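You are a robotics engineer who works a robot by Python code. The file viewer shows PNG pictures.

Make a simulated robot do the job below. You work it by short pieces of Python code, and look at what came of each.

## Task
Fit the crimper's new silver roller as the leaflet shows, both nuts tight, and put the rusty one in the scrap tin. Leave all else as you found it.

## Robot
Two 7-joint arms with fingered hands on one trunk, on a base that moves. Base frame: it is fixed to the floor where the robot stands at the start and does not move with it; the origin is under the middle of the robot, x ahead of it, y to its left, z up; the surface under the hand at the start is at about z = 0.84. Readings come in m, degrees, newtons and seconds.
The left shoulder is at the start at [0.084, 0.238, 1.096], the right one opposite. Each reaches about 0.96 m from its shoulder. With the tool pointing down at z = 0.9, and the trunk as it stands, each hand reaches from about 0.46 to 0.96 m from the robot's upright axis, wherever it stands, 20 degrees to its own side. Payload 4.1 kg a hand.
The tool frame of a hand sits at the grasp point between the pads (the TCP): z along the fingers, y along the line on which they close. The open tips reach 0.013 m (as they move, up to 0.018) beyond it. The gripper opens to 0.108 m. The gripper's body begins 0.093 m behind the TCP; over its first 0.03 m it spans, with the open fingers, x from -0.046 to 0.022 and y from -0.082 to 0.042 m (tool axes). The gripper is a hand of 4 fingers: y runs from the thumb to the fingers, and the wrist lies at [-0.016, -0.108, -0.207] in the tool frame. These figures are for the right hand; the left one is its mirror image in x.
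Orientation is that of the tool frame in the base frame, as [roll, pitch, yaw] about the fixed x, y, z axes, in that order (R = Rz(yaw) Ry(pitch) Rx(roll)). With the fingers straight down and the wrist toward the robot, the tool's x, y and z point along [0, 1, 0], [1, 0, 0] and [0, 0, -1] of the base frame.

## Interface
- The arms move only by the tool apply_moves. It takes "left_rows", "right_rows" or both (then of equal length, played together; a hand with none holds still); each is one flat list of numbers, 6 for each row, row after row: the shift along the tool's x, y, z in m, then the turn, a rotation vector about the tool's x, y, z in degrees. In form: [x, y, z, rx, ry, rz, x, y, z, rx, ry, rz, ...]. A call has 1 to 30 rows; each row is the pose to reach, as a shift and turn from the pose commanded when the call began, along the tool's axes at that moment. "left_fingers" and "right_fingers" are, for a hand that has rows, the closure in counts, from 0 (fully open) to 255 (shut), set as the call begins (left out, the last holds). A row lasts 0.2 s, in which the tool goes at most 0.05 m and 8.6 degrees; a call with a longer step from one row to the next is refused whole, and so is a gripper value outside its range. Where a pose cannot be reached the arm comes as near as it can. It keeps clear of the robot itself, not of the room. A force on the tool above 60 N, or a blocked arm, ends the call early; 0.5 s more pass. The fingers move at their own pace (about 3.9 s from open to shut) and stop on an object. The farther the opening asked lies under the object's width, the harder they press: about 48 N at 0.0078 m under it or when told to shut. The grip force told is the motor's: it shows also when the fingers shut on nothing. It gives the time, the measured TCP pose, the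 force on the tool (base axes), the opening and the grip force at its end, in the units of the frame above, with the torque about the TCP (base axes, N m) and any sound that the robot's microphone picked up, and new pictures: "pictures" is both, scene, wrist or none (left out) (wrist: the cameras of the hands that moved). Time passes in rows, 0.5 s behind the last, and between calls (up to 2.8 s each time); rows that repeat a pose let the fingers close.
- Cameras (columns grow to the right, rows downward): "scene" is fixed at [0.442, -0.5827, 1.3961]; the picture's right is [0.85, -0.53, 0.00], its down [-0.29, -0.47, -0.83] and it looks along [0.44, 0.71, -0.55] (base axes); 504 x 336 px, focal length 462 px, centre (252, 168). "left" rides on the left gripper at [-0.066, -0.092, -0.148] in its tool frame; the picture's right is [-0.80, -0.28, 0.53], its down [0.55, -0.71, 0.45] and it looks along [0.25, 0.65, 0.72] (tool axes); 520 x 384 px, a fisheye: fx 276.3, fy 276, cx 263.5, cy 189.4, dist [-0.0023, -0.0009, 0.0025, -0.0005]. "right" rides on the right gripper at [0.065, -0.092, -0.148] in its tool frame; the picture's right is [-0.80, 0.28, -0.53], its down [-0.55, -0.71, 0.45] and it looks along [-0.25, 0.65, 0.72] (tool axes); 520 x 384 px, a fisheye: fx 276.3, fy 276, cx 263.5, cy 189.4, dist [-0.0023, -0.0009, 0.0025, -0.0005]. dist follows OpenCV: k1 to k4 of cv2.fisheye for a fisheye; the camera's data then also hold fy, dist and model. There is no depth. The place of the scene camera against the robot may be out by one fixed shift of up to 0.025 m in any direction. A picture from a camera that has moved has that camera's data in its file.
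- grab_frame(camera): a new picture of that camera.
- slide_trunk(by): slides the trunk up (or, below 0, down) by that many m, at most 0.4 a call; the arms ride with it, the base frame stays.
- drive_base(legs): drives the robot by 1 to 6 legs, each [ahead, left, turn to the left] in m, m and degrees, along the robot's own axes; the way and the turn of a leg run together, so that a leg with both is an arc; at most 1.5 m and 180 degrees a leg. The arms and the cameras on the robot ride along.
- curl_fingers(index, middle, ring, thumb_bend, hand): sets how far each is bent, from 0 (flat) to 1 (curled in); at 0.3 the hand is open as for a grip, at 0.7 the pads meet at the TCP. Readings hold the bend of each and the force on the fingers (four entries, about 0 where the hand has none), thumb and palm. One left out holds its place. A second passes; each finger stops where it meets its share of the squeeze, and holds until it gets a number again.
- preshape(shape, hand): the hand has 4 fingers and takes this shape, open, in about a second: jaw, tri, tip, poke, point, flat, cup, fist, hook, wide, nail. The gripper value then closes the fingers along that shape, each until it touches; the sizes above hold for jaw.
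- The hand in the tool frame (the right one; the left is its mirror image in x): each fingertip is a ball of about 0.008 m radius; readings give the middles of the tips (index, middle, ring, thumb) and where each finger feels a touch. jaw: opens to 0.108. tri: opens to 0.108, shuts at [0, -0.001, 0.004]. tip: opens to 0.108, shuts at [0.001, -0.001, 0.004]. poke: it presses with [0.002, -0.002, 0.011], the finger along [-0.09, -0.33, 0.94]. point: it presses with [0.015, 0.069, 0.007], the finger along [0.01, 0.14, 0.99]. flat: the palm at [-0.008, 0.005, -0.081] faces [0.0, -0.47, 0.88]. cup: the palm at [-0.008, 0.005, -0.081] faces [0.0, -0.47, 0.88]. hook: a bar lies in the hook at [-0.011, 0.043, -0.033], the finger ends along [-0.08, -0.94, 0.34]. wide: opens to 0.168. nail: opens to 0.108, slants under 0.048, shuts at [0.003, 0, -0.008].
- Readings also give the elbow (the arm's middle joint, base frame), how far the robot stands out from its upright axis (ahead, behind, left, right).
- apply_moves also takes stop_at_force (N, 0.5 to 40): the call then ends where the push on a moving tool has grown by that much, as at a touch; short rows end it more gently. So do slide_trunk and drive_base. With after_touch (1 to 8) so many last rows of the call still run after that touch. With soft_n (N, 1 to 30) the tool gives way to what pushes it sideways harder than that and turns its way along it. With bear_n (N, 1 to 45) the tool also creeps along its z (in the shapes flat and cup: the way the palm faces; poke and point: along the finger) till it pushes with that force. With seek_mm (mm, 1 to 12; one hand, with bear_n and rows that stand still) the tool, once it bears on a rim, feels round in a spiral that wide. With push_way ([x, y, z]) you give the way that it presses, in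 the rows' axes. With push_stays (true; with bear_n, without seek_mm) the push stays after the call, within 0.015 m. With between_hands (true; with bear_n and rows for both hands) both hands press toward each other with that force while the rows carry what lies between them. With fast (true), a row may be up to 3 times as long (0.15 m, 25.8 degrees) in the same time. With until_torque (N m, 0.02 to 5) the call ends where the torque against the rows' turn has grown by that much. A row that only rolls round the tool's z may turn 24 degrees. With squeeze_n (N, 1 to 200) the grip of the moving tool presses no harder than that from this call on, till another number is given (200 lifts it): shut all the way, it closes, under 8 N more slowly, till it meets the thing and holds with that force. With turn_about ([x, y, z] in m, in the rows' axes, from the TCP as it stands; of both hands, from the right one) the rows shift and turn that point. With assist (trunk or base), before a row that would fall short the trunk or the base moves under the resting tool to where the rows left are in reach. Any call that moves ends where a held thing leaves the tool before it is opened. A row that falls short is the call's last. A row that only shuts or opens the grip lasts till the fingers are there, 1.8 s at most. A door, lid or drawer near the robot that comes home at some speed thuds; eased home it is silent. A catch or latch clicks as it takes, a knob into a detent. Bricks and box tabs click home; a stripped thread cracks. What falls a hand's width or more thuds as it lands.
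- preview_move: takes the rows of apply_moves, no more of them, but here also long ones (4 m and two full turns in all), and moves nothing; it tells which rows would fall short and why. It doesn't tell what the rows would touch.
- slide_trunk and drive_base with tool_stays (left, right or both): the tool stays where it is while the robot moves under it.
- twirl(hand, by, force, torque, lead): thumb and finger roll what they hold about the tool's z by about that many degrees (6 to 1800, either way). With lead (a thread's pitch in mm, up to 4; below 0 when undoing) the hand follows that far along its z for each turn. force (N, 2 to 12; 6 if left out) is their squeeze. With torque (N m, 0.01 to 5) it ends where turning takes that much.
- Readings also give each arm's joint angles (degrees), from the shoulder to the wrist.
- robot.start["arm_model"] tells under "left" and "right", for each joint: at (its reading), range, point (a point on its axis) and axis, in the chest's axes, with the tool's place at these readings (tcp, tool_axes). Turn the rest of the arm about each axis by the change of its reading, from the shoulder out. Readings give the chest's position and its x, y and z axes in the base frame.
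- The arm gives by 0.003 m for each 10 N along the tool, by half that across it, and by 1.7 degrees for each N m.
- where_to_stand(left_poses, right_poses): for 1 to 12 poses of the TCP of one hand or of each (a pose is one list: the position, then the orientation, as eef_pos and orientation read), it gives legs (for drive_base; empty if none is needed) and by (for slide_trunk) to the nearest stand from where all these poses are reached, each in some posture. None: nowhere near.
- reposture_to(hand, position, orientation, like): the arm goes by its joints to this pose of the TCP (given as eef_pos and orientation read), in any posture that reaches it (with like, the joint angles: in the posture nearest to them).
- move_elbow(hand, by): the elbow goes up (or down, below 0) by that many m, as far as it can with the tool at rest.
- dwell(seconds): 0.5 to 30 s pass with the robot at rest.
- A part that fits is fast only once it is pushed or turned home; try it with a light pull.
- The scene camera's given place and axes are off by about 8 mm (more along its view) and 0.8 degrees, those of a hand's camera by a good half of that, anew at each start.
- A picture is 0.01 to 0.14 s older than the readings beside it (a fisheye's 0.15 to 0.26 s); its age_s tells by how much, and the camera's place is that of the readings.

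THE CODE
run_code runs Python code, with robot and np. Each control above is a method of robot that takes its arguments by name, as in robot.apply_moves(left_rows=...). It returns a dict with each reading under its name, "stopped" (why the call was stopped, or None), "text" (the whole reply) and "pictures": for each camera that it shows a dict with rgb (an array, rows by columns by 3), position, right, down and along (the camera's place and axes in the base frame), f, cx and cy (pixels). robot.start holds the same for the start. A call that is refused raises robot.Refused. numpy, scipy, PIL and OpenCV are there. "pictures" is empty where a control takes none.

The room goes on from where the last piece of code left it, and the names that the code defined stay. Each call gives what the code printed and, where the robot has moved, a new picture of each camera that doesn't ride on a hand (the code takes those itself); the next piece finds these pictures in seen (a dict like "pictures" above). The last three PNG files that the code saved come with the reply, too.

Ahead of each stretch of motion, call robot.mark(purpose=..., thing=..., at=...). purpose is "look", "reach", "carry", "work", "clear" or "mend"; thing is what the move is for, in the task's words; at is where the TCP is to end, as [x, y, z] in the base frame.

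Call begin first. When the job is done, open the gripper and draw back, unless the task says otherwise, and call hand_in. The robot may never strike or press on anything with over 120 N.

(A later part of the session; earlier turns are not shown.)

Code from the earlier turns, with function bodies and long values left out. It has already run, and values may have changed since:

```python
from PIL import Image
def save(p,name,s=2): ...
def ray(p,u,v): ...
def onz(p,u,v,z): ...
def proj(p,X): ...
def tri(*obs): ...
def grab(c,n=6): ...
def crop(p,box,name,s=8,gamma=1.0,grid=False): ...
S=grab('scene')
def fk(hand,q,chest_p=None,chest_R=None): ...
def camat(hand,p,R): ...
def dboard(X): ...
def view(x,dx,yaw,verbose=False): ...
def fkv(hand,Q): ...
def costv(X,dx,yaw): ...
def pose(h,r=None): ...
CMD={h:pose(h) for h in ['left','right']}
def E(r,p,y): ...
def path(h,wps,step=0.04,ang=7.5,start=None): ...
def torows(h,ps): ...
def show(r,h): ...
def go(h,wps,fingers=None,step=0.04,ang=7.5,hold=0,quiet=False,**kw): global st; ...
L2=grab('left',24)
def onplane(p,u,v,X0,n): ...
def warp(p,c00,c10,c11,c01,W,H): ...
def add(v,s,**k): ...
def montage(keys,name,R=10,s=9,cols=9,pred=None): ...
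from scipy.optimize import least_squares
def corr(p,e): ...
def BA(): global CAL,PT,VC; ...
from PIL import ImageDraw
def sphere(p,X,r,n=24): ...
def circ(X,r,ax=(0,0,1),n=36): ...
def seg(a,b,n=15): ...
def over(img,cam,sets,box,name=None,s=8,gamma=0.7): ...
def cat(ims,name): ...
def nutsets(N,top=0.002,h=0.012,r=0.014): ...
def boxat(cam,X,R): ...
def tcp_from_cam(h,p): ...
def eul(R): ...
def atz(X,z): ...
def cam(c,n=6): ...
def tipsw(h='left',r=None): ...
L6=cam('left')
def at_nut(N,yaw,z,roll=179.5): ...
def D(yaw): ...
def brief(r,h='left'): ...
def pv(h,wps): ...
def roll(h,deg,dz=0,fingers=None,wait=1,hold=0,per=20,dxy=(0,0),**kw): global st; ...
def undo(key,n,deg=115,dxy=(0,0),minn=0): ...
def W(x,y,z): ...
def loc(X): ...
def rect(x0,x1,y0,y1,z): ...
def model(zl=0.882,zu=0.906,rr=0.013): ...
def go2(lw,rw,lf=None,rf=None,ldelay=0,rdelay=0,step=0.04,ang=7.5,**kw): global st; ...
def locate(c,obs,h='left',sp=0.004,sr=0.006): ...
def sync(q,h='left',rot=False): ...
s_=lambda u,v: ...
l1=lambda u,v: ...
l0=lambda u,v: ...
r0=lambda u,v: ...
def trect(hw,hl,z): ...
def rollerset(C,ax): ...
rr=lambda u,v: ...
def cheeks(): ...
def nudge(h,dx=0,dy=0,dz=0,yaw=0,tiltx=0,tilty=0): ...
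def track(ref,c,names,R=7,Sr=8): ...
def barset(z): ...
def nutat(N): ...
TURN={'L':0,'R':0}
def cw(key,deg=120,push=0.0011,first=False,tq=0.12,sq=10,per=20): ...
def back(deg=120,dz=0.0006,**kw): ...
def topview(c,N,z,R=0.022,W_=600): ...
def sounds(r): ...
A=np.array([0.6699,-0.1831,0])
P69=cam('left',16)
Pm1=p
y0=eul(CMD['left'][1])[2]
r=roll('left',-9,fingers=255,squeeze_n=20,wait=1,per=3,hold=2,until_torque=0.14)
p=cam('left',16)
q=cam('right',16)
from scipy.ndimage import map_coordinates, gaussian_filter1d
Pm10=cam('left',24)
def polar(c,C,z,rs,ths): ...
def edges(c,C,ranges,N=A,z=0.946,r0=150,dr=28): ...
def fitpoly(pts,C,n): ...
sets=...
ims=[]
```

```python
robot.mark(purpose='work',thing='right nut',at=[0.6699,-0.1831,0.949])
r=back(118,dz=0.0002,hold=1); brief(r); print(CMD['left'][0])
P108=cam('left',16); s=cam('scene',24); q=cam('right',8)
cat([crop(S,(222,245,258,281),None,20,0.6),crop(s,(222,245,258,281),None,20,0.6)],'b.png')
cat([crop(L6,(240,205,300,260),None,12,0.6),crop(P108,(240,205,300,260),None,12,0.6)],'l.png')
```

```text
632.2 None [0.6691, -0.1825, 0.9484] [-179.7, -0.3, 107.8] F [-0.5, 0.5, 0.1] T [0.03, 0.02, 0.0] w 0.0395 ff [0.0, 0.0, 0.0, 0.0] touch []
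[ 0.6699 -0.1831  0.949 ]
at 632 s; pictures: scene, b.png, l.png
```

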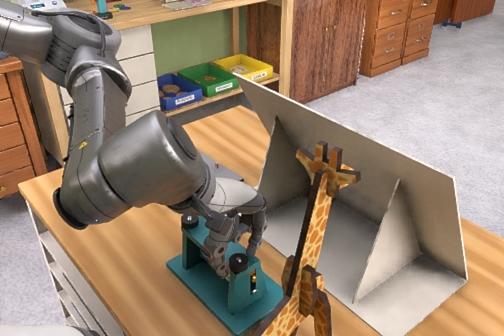

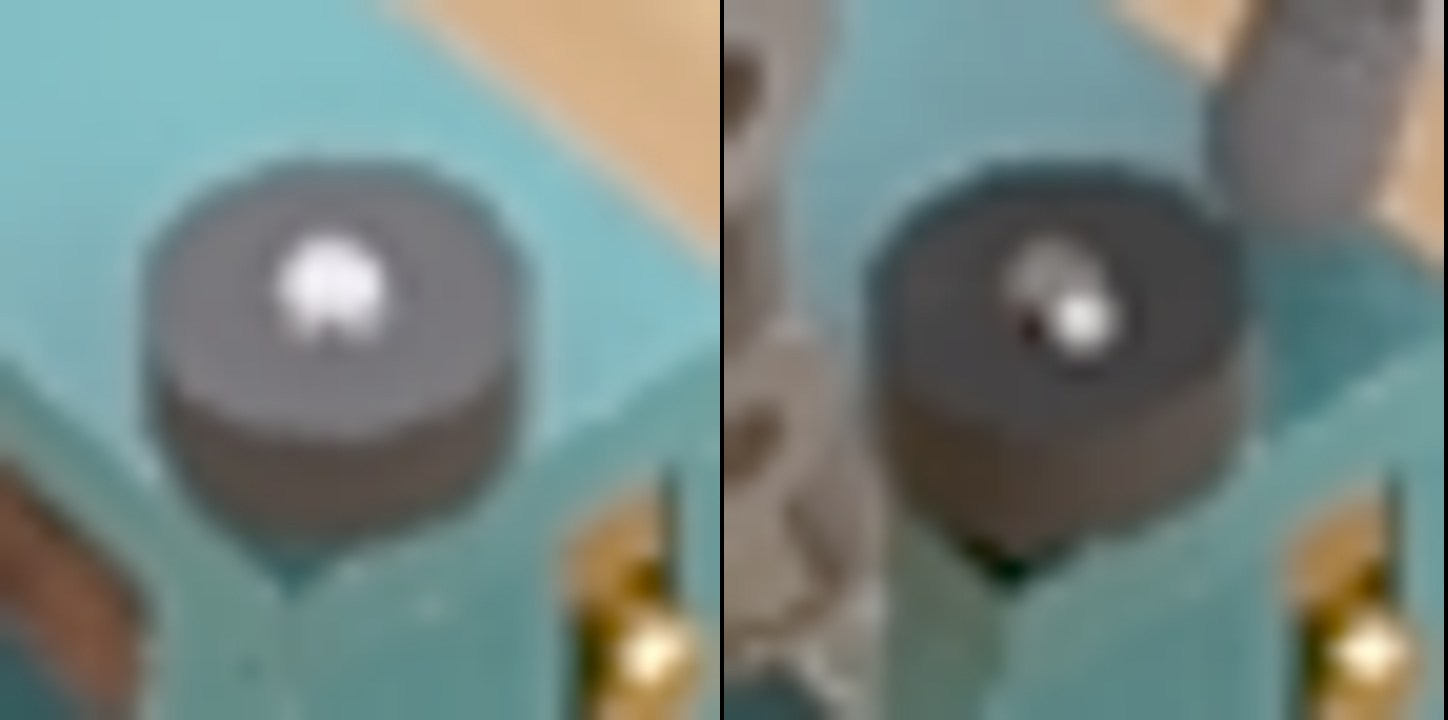

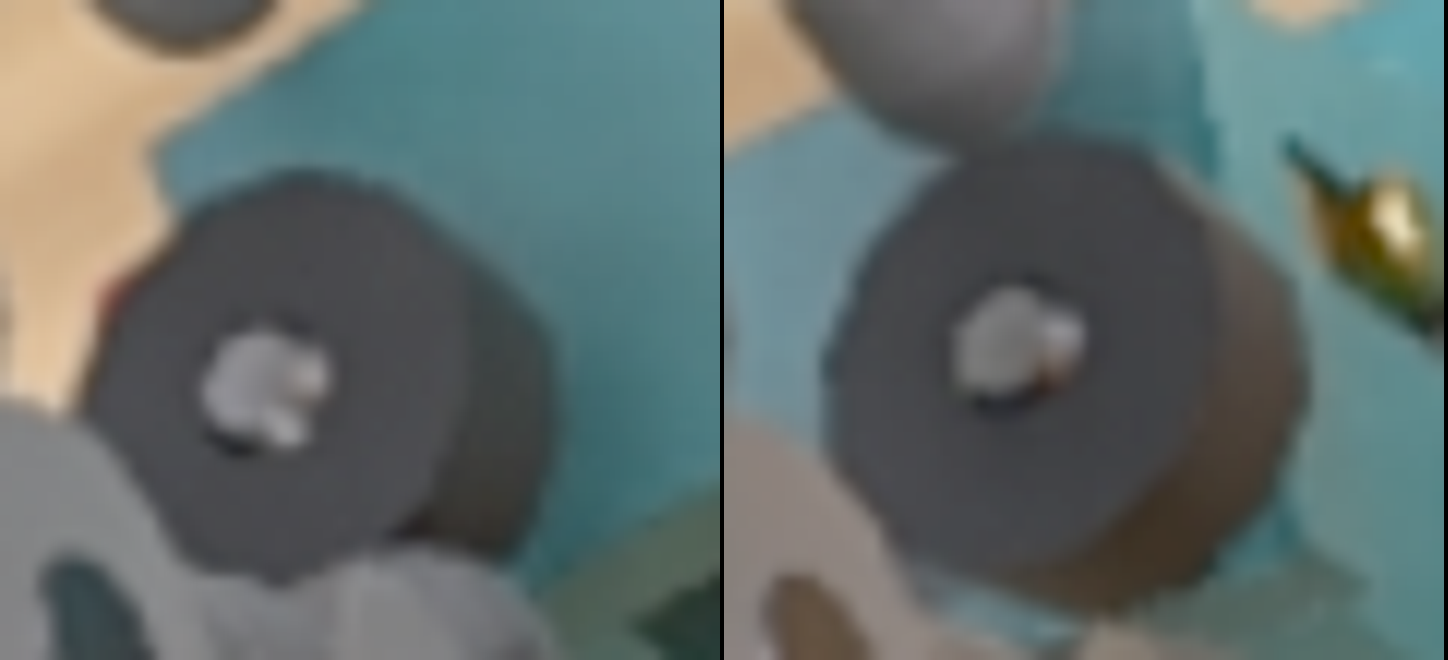

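```python
S108=s; Q108=cam('right',24)
robot.mark(purpose='work',thing='right nut',at=[0.6699,-0.1831,0.949])
r=cw('R',45,push=0.0,per=4,sq=20,tq=0.25); print(sounds(r))
p=cam('left',16); s=cam('scene',24)
cat([crop(S108,(222,245,258,281),None,20,0.6),crop(s,(222,245,258,281),None,20,0.6)],'b.png')
cat([topview(P108,A,0.946,W_=700),topview(p,A,0.946,W_=700)],'l.png')
```

```text
1511 636.2 stopped in row 7 (left hand): the torque grew by the amount asked; the commanded pose is now the measured one [0.6688, -0.1837, 0.9471] [-179.9, -0.4, 86.6] F [0.2, 1.1, 0.4] T [0.01, -0.04, 0.24] w 0.0206 ff [20.1, 0.0, 0.0, 20.1] touch [[-0.0006, 0.0151, 0.0045], [0.0016, -0.0134, 0.0029]]
['stopped in row 7 (left hand): the torque grew by the amount asked; the commanded pose is now the measured one']
at 636 s; pictures: scene, b.png, l.png
```

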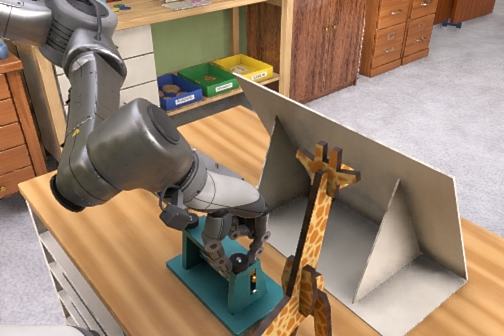

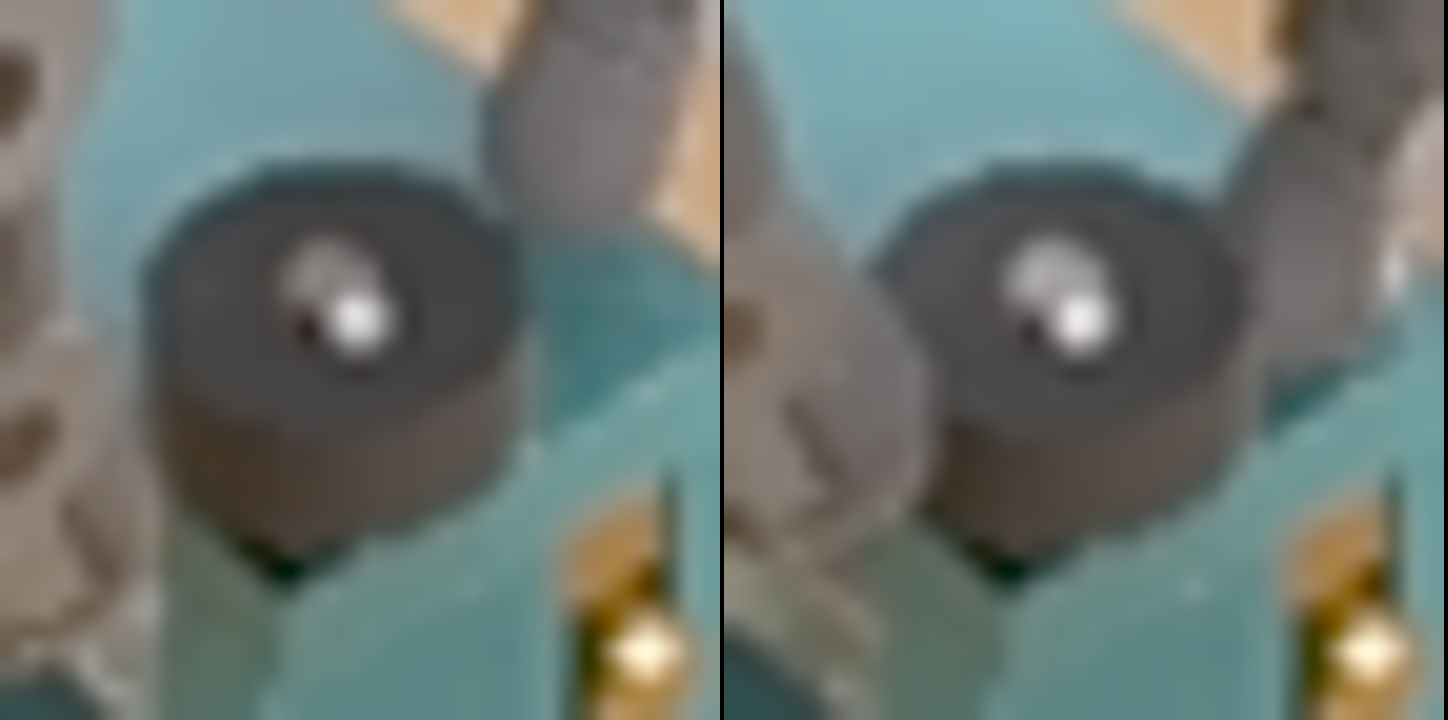

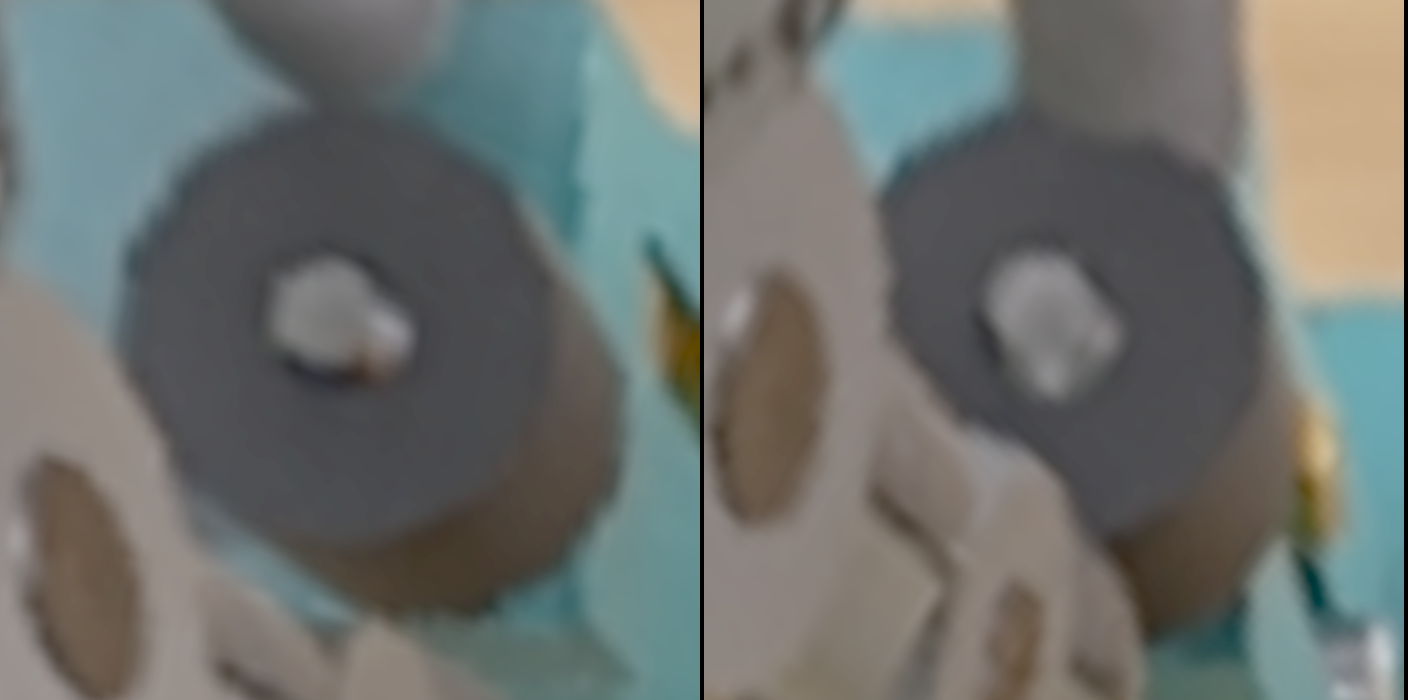

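```python
print(CMD['left'][0],eul(CMD['left'][1]),CMD['right'][0],eul(CMD['right'][1]))
wps=[(atz(A,0.985),D(86.6)),(np.array([0.62,-0.08,1.03]),D(84)),(np.array([0.55,0.10,1.04]),D(75))]
print(pv('left',wps))
```

```text
[ 0.6699 -0.1831  0.949 ] [180.    0.   86.6] [ 0.42 -0.33  1.  ] [180.   0.  80.]
left hand would fall short: row 7, 8 (row 7: the arm would meet the robot's body; short by 0.015 m and 1.0 degrees; another posture of the arm reaches the last pose; with assist the robot looks for a place from which the rows are in reach)
left fingertips at the last pose, as now bent (base frame): [[0.569, 0.095, 1.036], [0.55, 0.109, 1.104], [0.553, 0.127, 1.111], [0.534, 0.104, 1.037]]
False
at 636 s; pictures: scene
```

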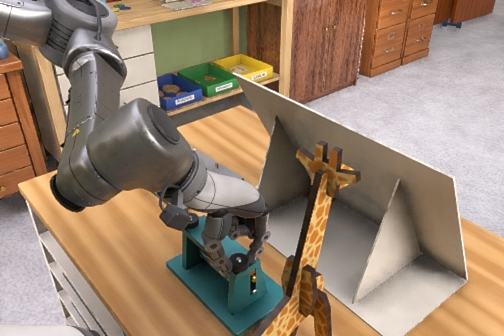

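```python
for wps in ([(atz(A,0.985),D(86.6)),(np.array([0.64,-0.09,1.03]),D(80)),(np.array([0.62,0.15,1.05]),D(65))],
            [(atz(A,0.985),D(86.6)),(np.array([0.63,-0.11,1.03]),D(80)),(np.array([0.57,0.08,1.05]),D(60))],
            [(atz(A,0.985),D(86.6)),(np.array([0.64,-0.12,1.03]),D(80)),(np.array([0.59,0.05,1.05]),D(65))]):
    print(pv('left',wps))
```

```text
True
left hand would fall short: row 7, 8 (row 7: joint 4, 6 at its end (1 is at the shoulder); short by 0.027 m and 3.0 degrees; another posture of the arm reaches the last pose; with assist the robot looks for a place from which the rows are in reach)
left fingertips at the last pose, as now bent (base frame): [[0.587, 0.07, 1.046], [0.573, 0.088, 1.114], [0.58, 0.105, 1.121], [0.555, 0.089, 1.047]]
False
left hand would fall short: row 7 (row 7: joint 4, 6 at its end (1 is at the shoulder); short by 0.025 m and 2.0 degrees; another posture of the arm reaches the last pose; with assist the robot looks for a place from which the rows are in reach)
left fingertips at the last pose, as now bent (base frame): [[0.608, 0.041, 1.046], [0.592, 0.058, 1.114], [0.598, 0.076, 1.121], [0.574, 0.057, 1.047]]
False
at 636 s; pictures: scene
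```

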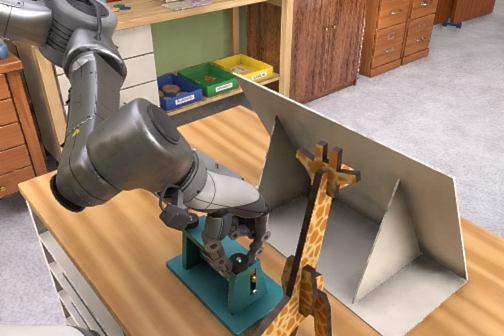

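```python
robot.mark(purpose='clear',thing='right nut',at=[0.62,0.15,1.05])
r=roll('left',0,fingers=160,wait=0); brief(r)
if r['left_grip_width']>0.033 and not r['stopped']:
    lw=[(atz(A,0.985),D(86.6),0.02),(np.array([0.64,-0.09,1.03]),D(80),0.03),(np.array([0.62,0.15,1.05]),D(65),0.03)]
    r=go2(lw,[CMD['right']],lf=0,rf=0)
SF=cam('scene',24); RF=cam('right',12); LF=cam('left',12)
cat([crop(S,(90,60,490,336),None,2),crop(SF,(90,60,490,336),None,2)],'a.png')
cat([crop(S,(155,200,295,336),None,5,0.7),crop(SF,(155,200,295,336),None,5,0.7)],'b.png')
cat([crop(RF,(0,0,200,150),None,4,0.8),crop(LF,(0,0,520,384),None,2,0.8)],'c.png')
```

```text
637.8 None [0.6687, -0.1837, 0.9471] [-179.9, -0.4, 86.3] F [0.16, -0.05, 0.1] T [0.0, -0.01, 0.0] w 0.0411 ff [0.0, 0.1, 0.1, 0.0] touch []
t 642.0 stop None pos [0.6227, 0.149, 1.0497] [-179.9, -0.2, 64.7] F [0.4, 1.4, -0.2] T [0.0, -0.01, 0.02] w 0.1058 g 0.0 ff [0.0, 0.1, 0.0, 0.1, 0.0, 0.0] q [5.1, 18.2, 21.7, 144.2, 24.7, -115.2, 6.2] elb [0.3455, 0.2479, 0.9739]
  >> ["left joints allow a turn about the tool's z of: [240.0, 0.0]", "right joints allow a turn about the tool's z of: [310.0, -40.0]"]
t 642.0 stop None pos [0.4198, -0.3303, 1.0017] [-179.8, 0.1, 80.1] F [0.2, 0.2, -0.2] T [-0.03, 0.02, 0.03] w 0.1054 g 0.1 ff [0.1, 0.0, 0.0, 0.0, 0.0, 0.0] q [63.7, 54.7, -71.8, 126.5, -138.9, 71.5, -109.3] elb [0.1329, -0.607, 1.277]
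  >> ["left joints allow a turn about the tool's z of: [240.0, 0.0]", "right joints allow a turn about the tool's z of: [310.0, -40.0]"]
at 642 s; pictures: scene, a.png, b.png, c.png
```

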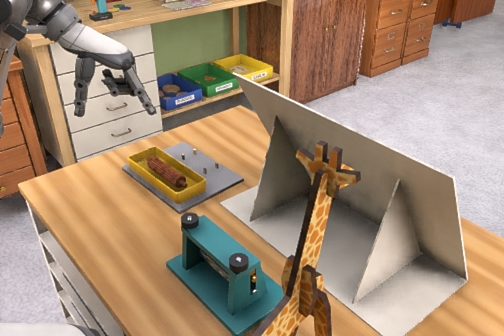

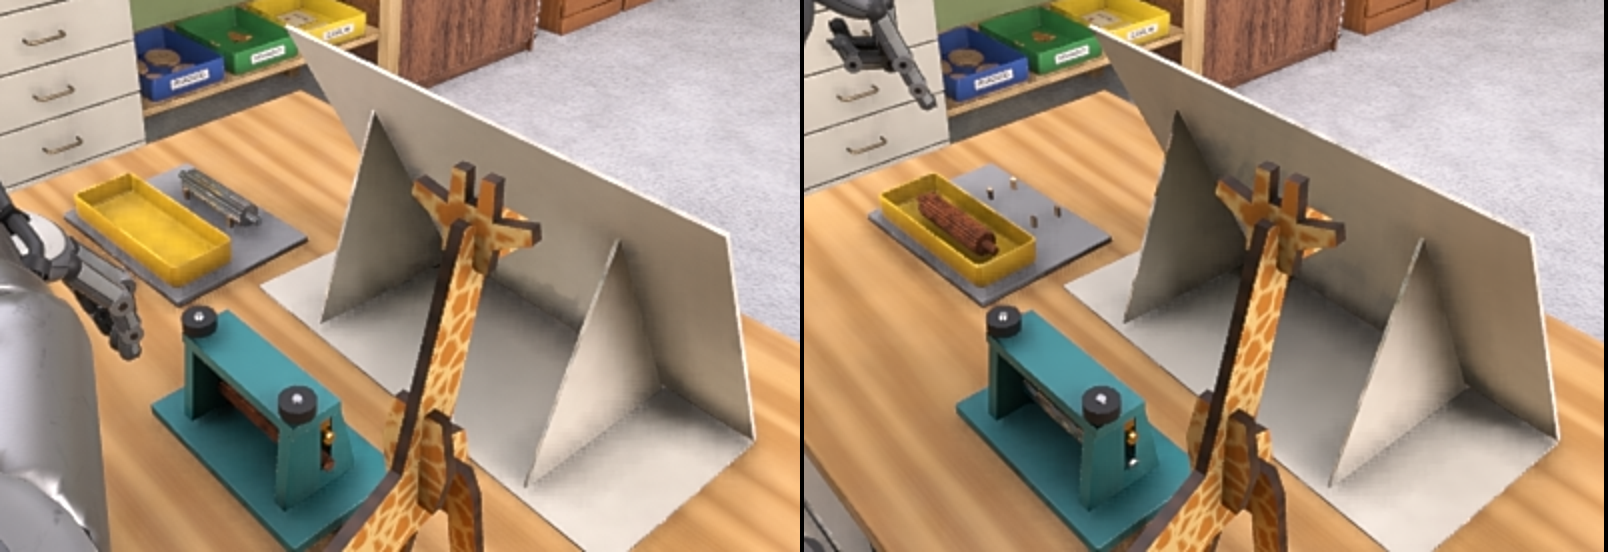

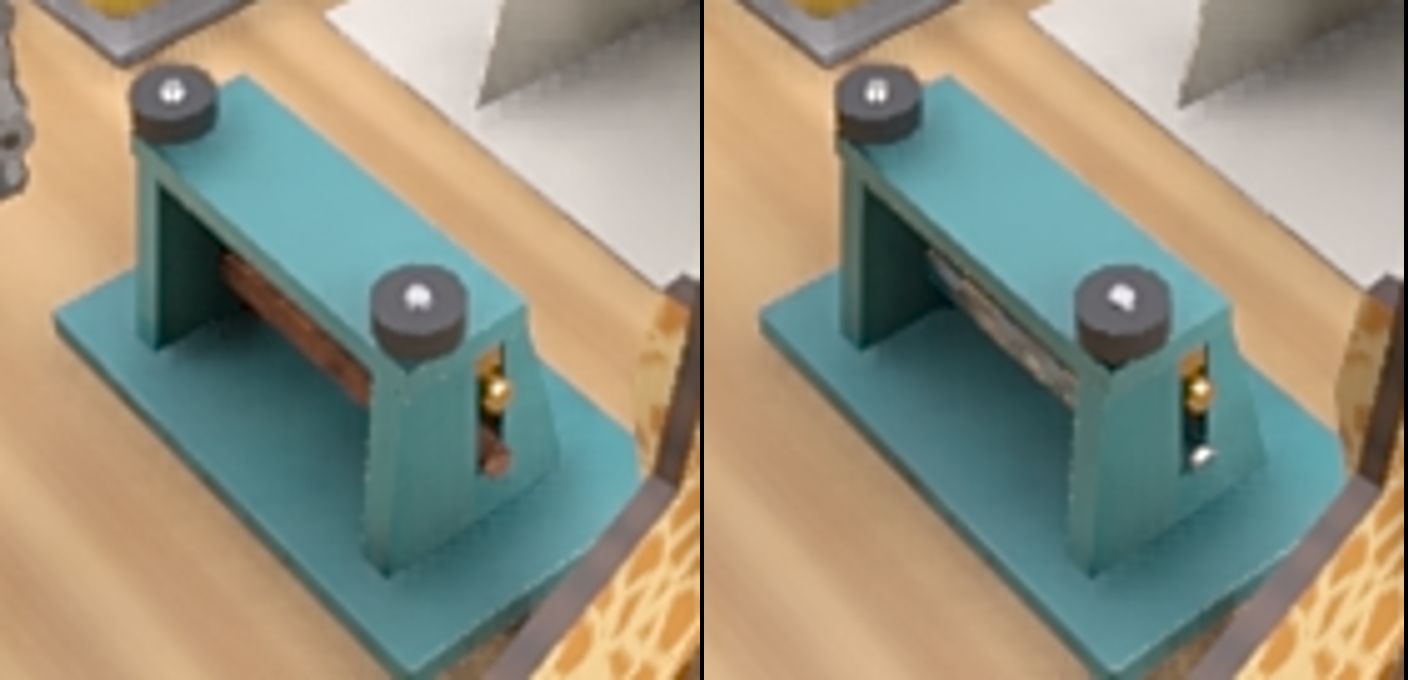

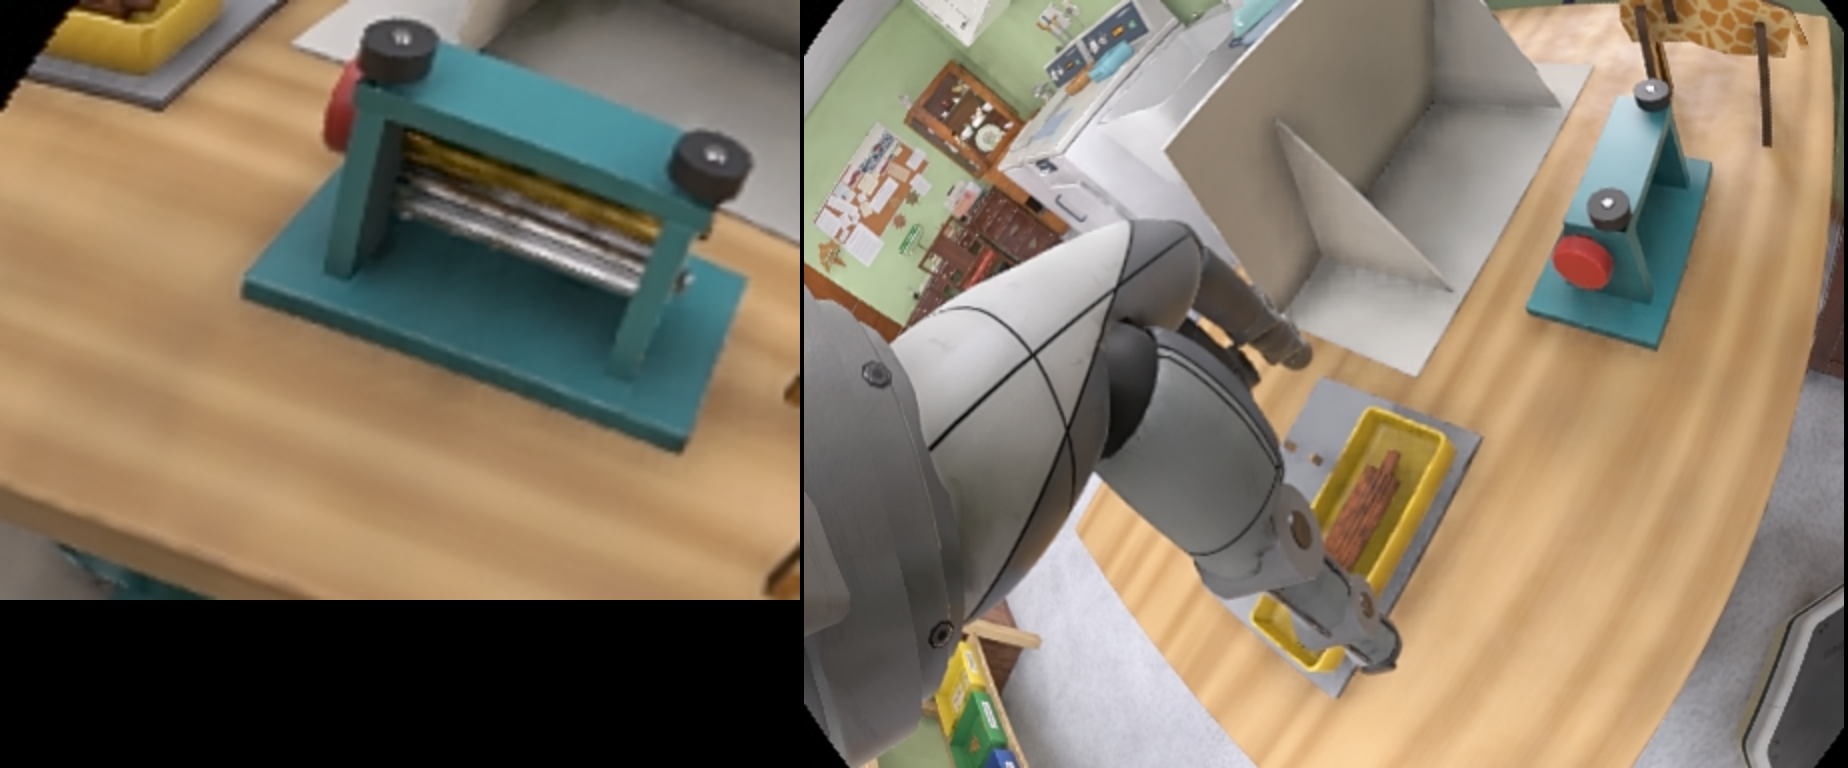

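```python
from scipy.ndimage import gaussian_filter
def shift(box):
    a=gaussian_filter(S['rgb'].astype(float),(0.7,0.7,0)); b=gaussian_filter(SF['rgb'].astype(float),(0.7,0.7,0))
    vv,uu=np.mgrid[box[1]:box[3],box[0]:box[2]]
    def res(x):
        o=[]
        for k in range(3):
            t=map_coordinates(b[...,k],[vv+x[1],uu+x[0]],order=3).ravel(); y=a[vv,uu,k].ravel()
            M=np.c_[t,np.ones_like(t)]; o.append(y-M@np.linalg.lstsq(M,y,rcond=None)[0])
        return np.concatenate(o)
    return np.round(least_squares(res,[0.01,0.01],loss='soft_l1',f_scale=3,diff_step=1e-2).x,2)
for n,b in dict(left_nut=(179,210,201,226),right_nut=(227,250,251,269),bar=(198,213,240,245),base=(163,255,185,280),tin=(125,146,145,172),giraffe=(296,140,362,195),stand=(220,190,262,228)).items(): print(n,shift(b))
save(L2,'leaf.png',3)
```

```text
left_nut [ 0.17 -0.07]
right_nut [0.02 0.04]
bar [0.09 0.06]
base [ 0.23 -0.16]
tin [ 0.32 -0.26]
giraffe [-0.02  0.01]
stand [-0.08 -0.11]
at 642 s; pictures: leaf.png
```

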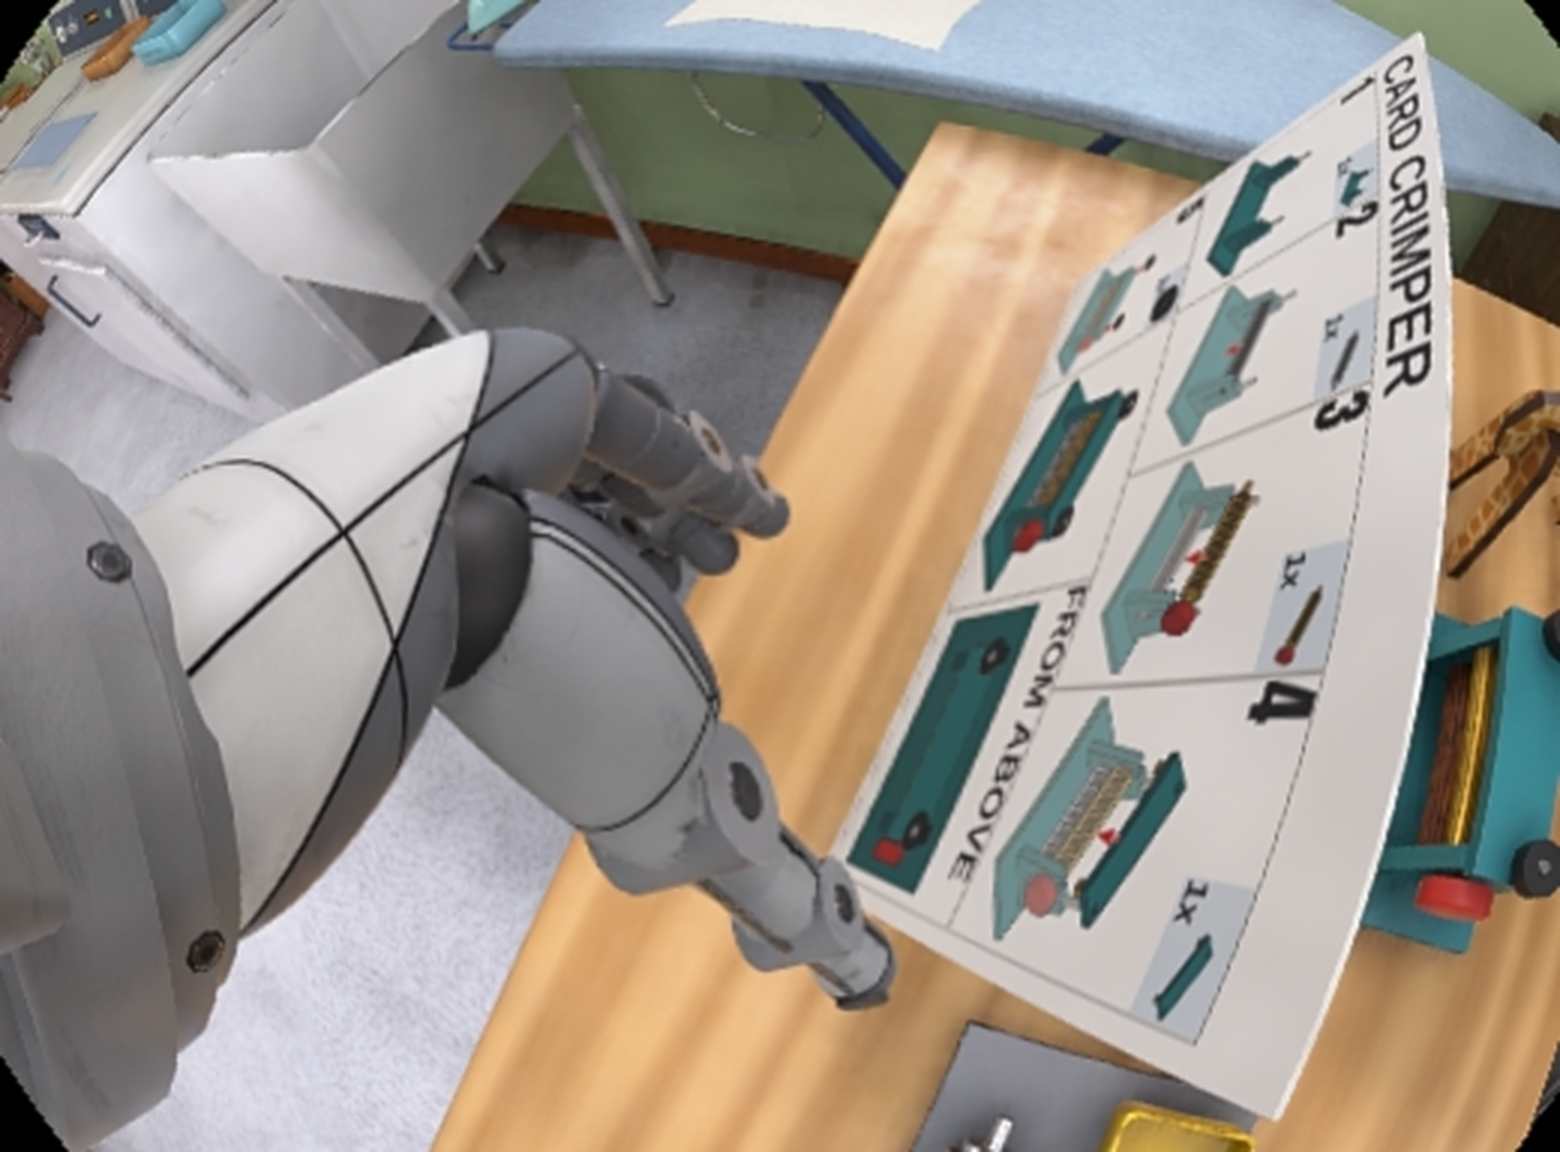

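Request:
hand_in()

```text
Handed in.
```

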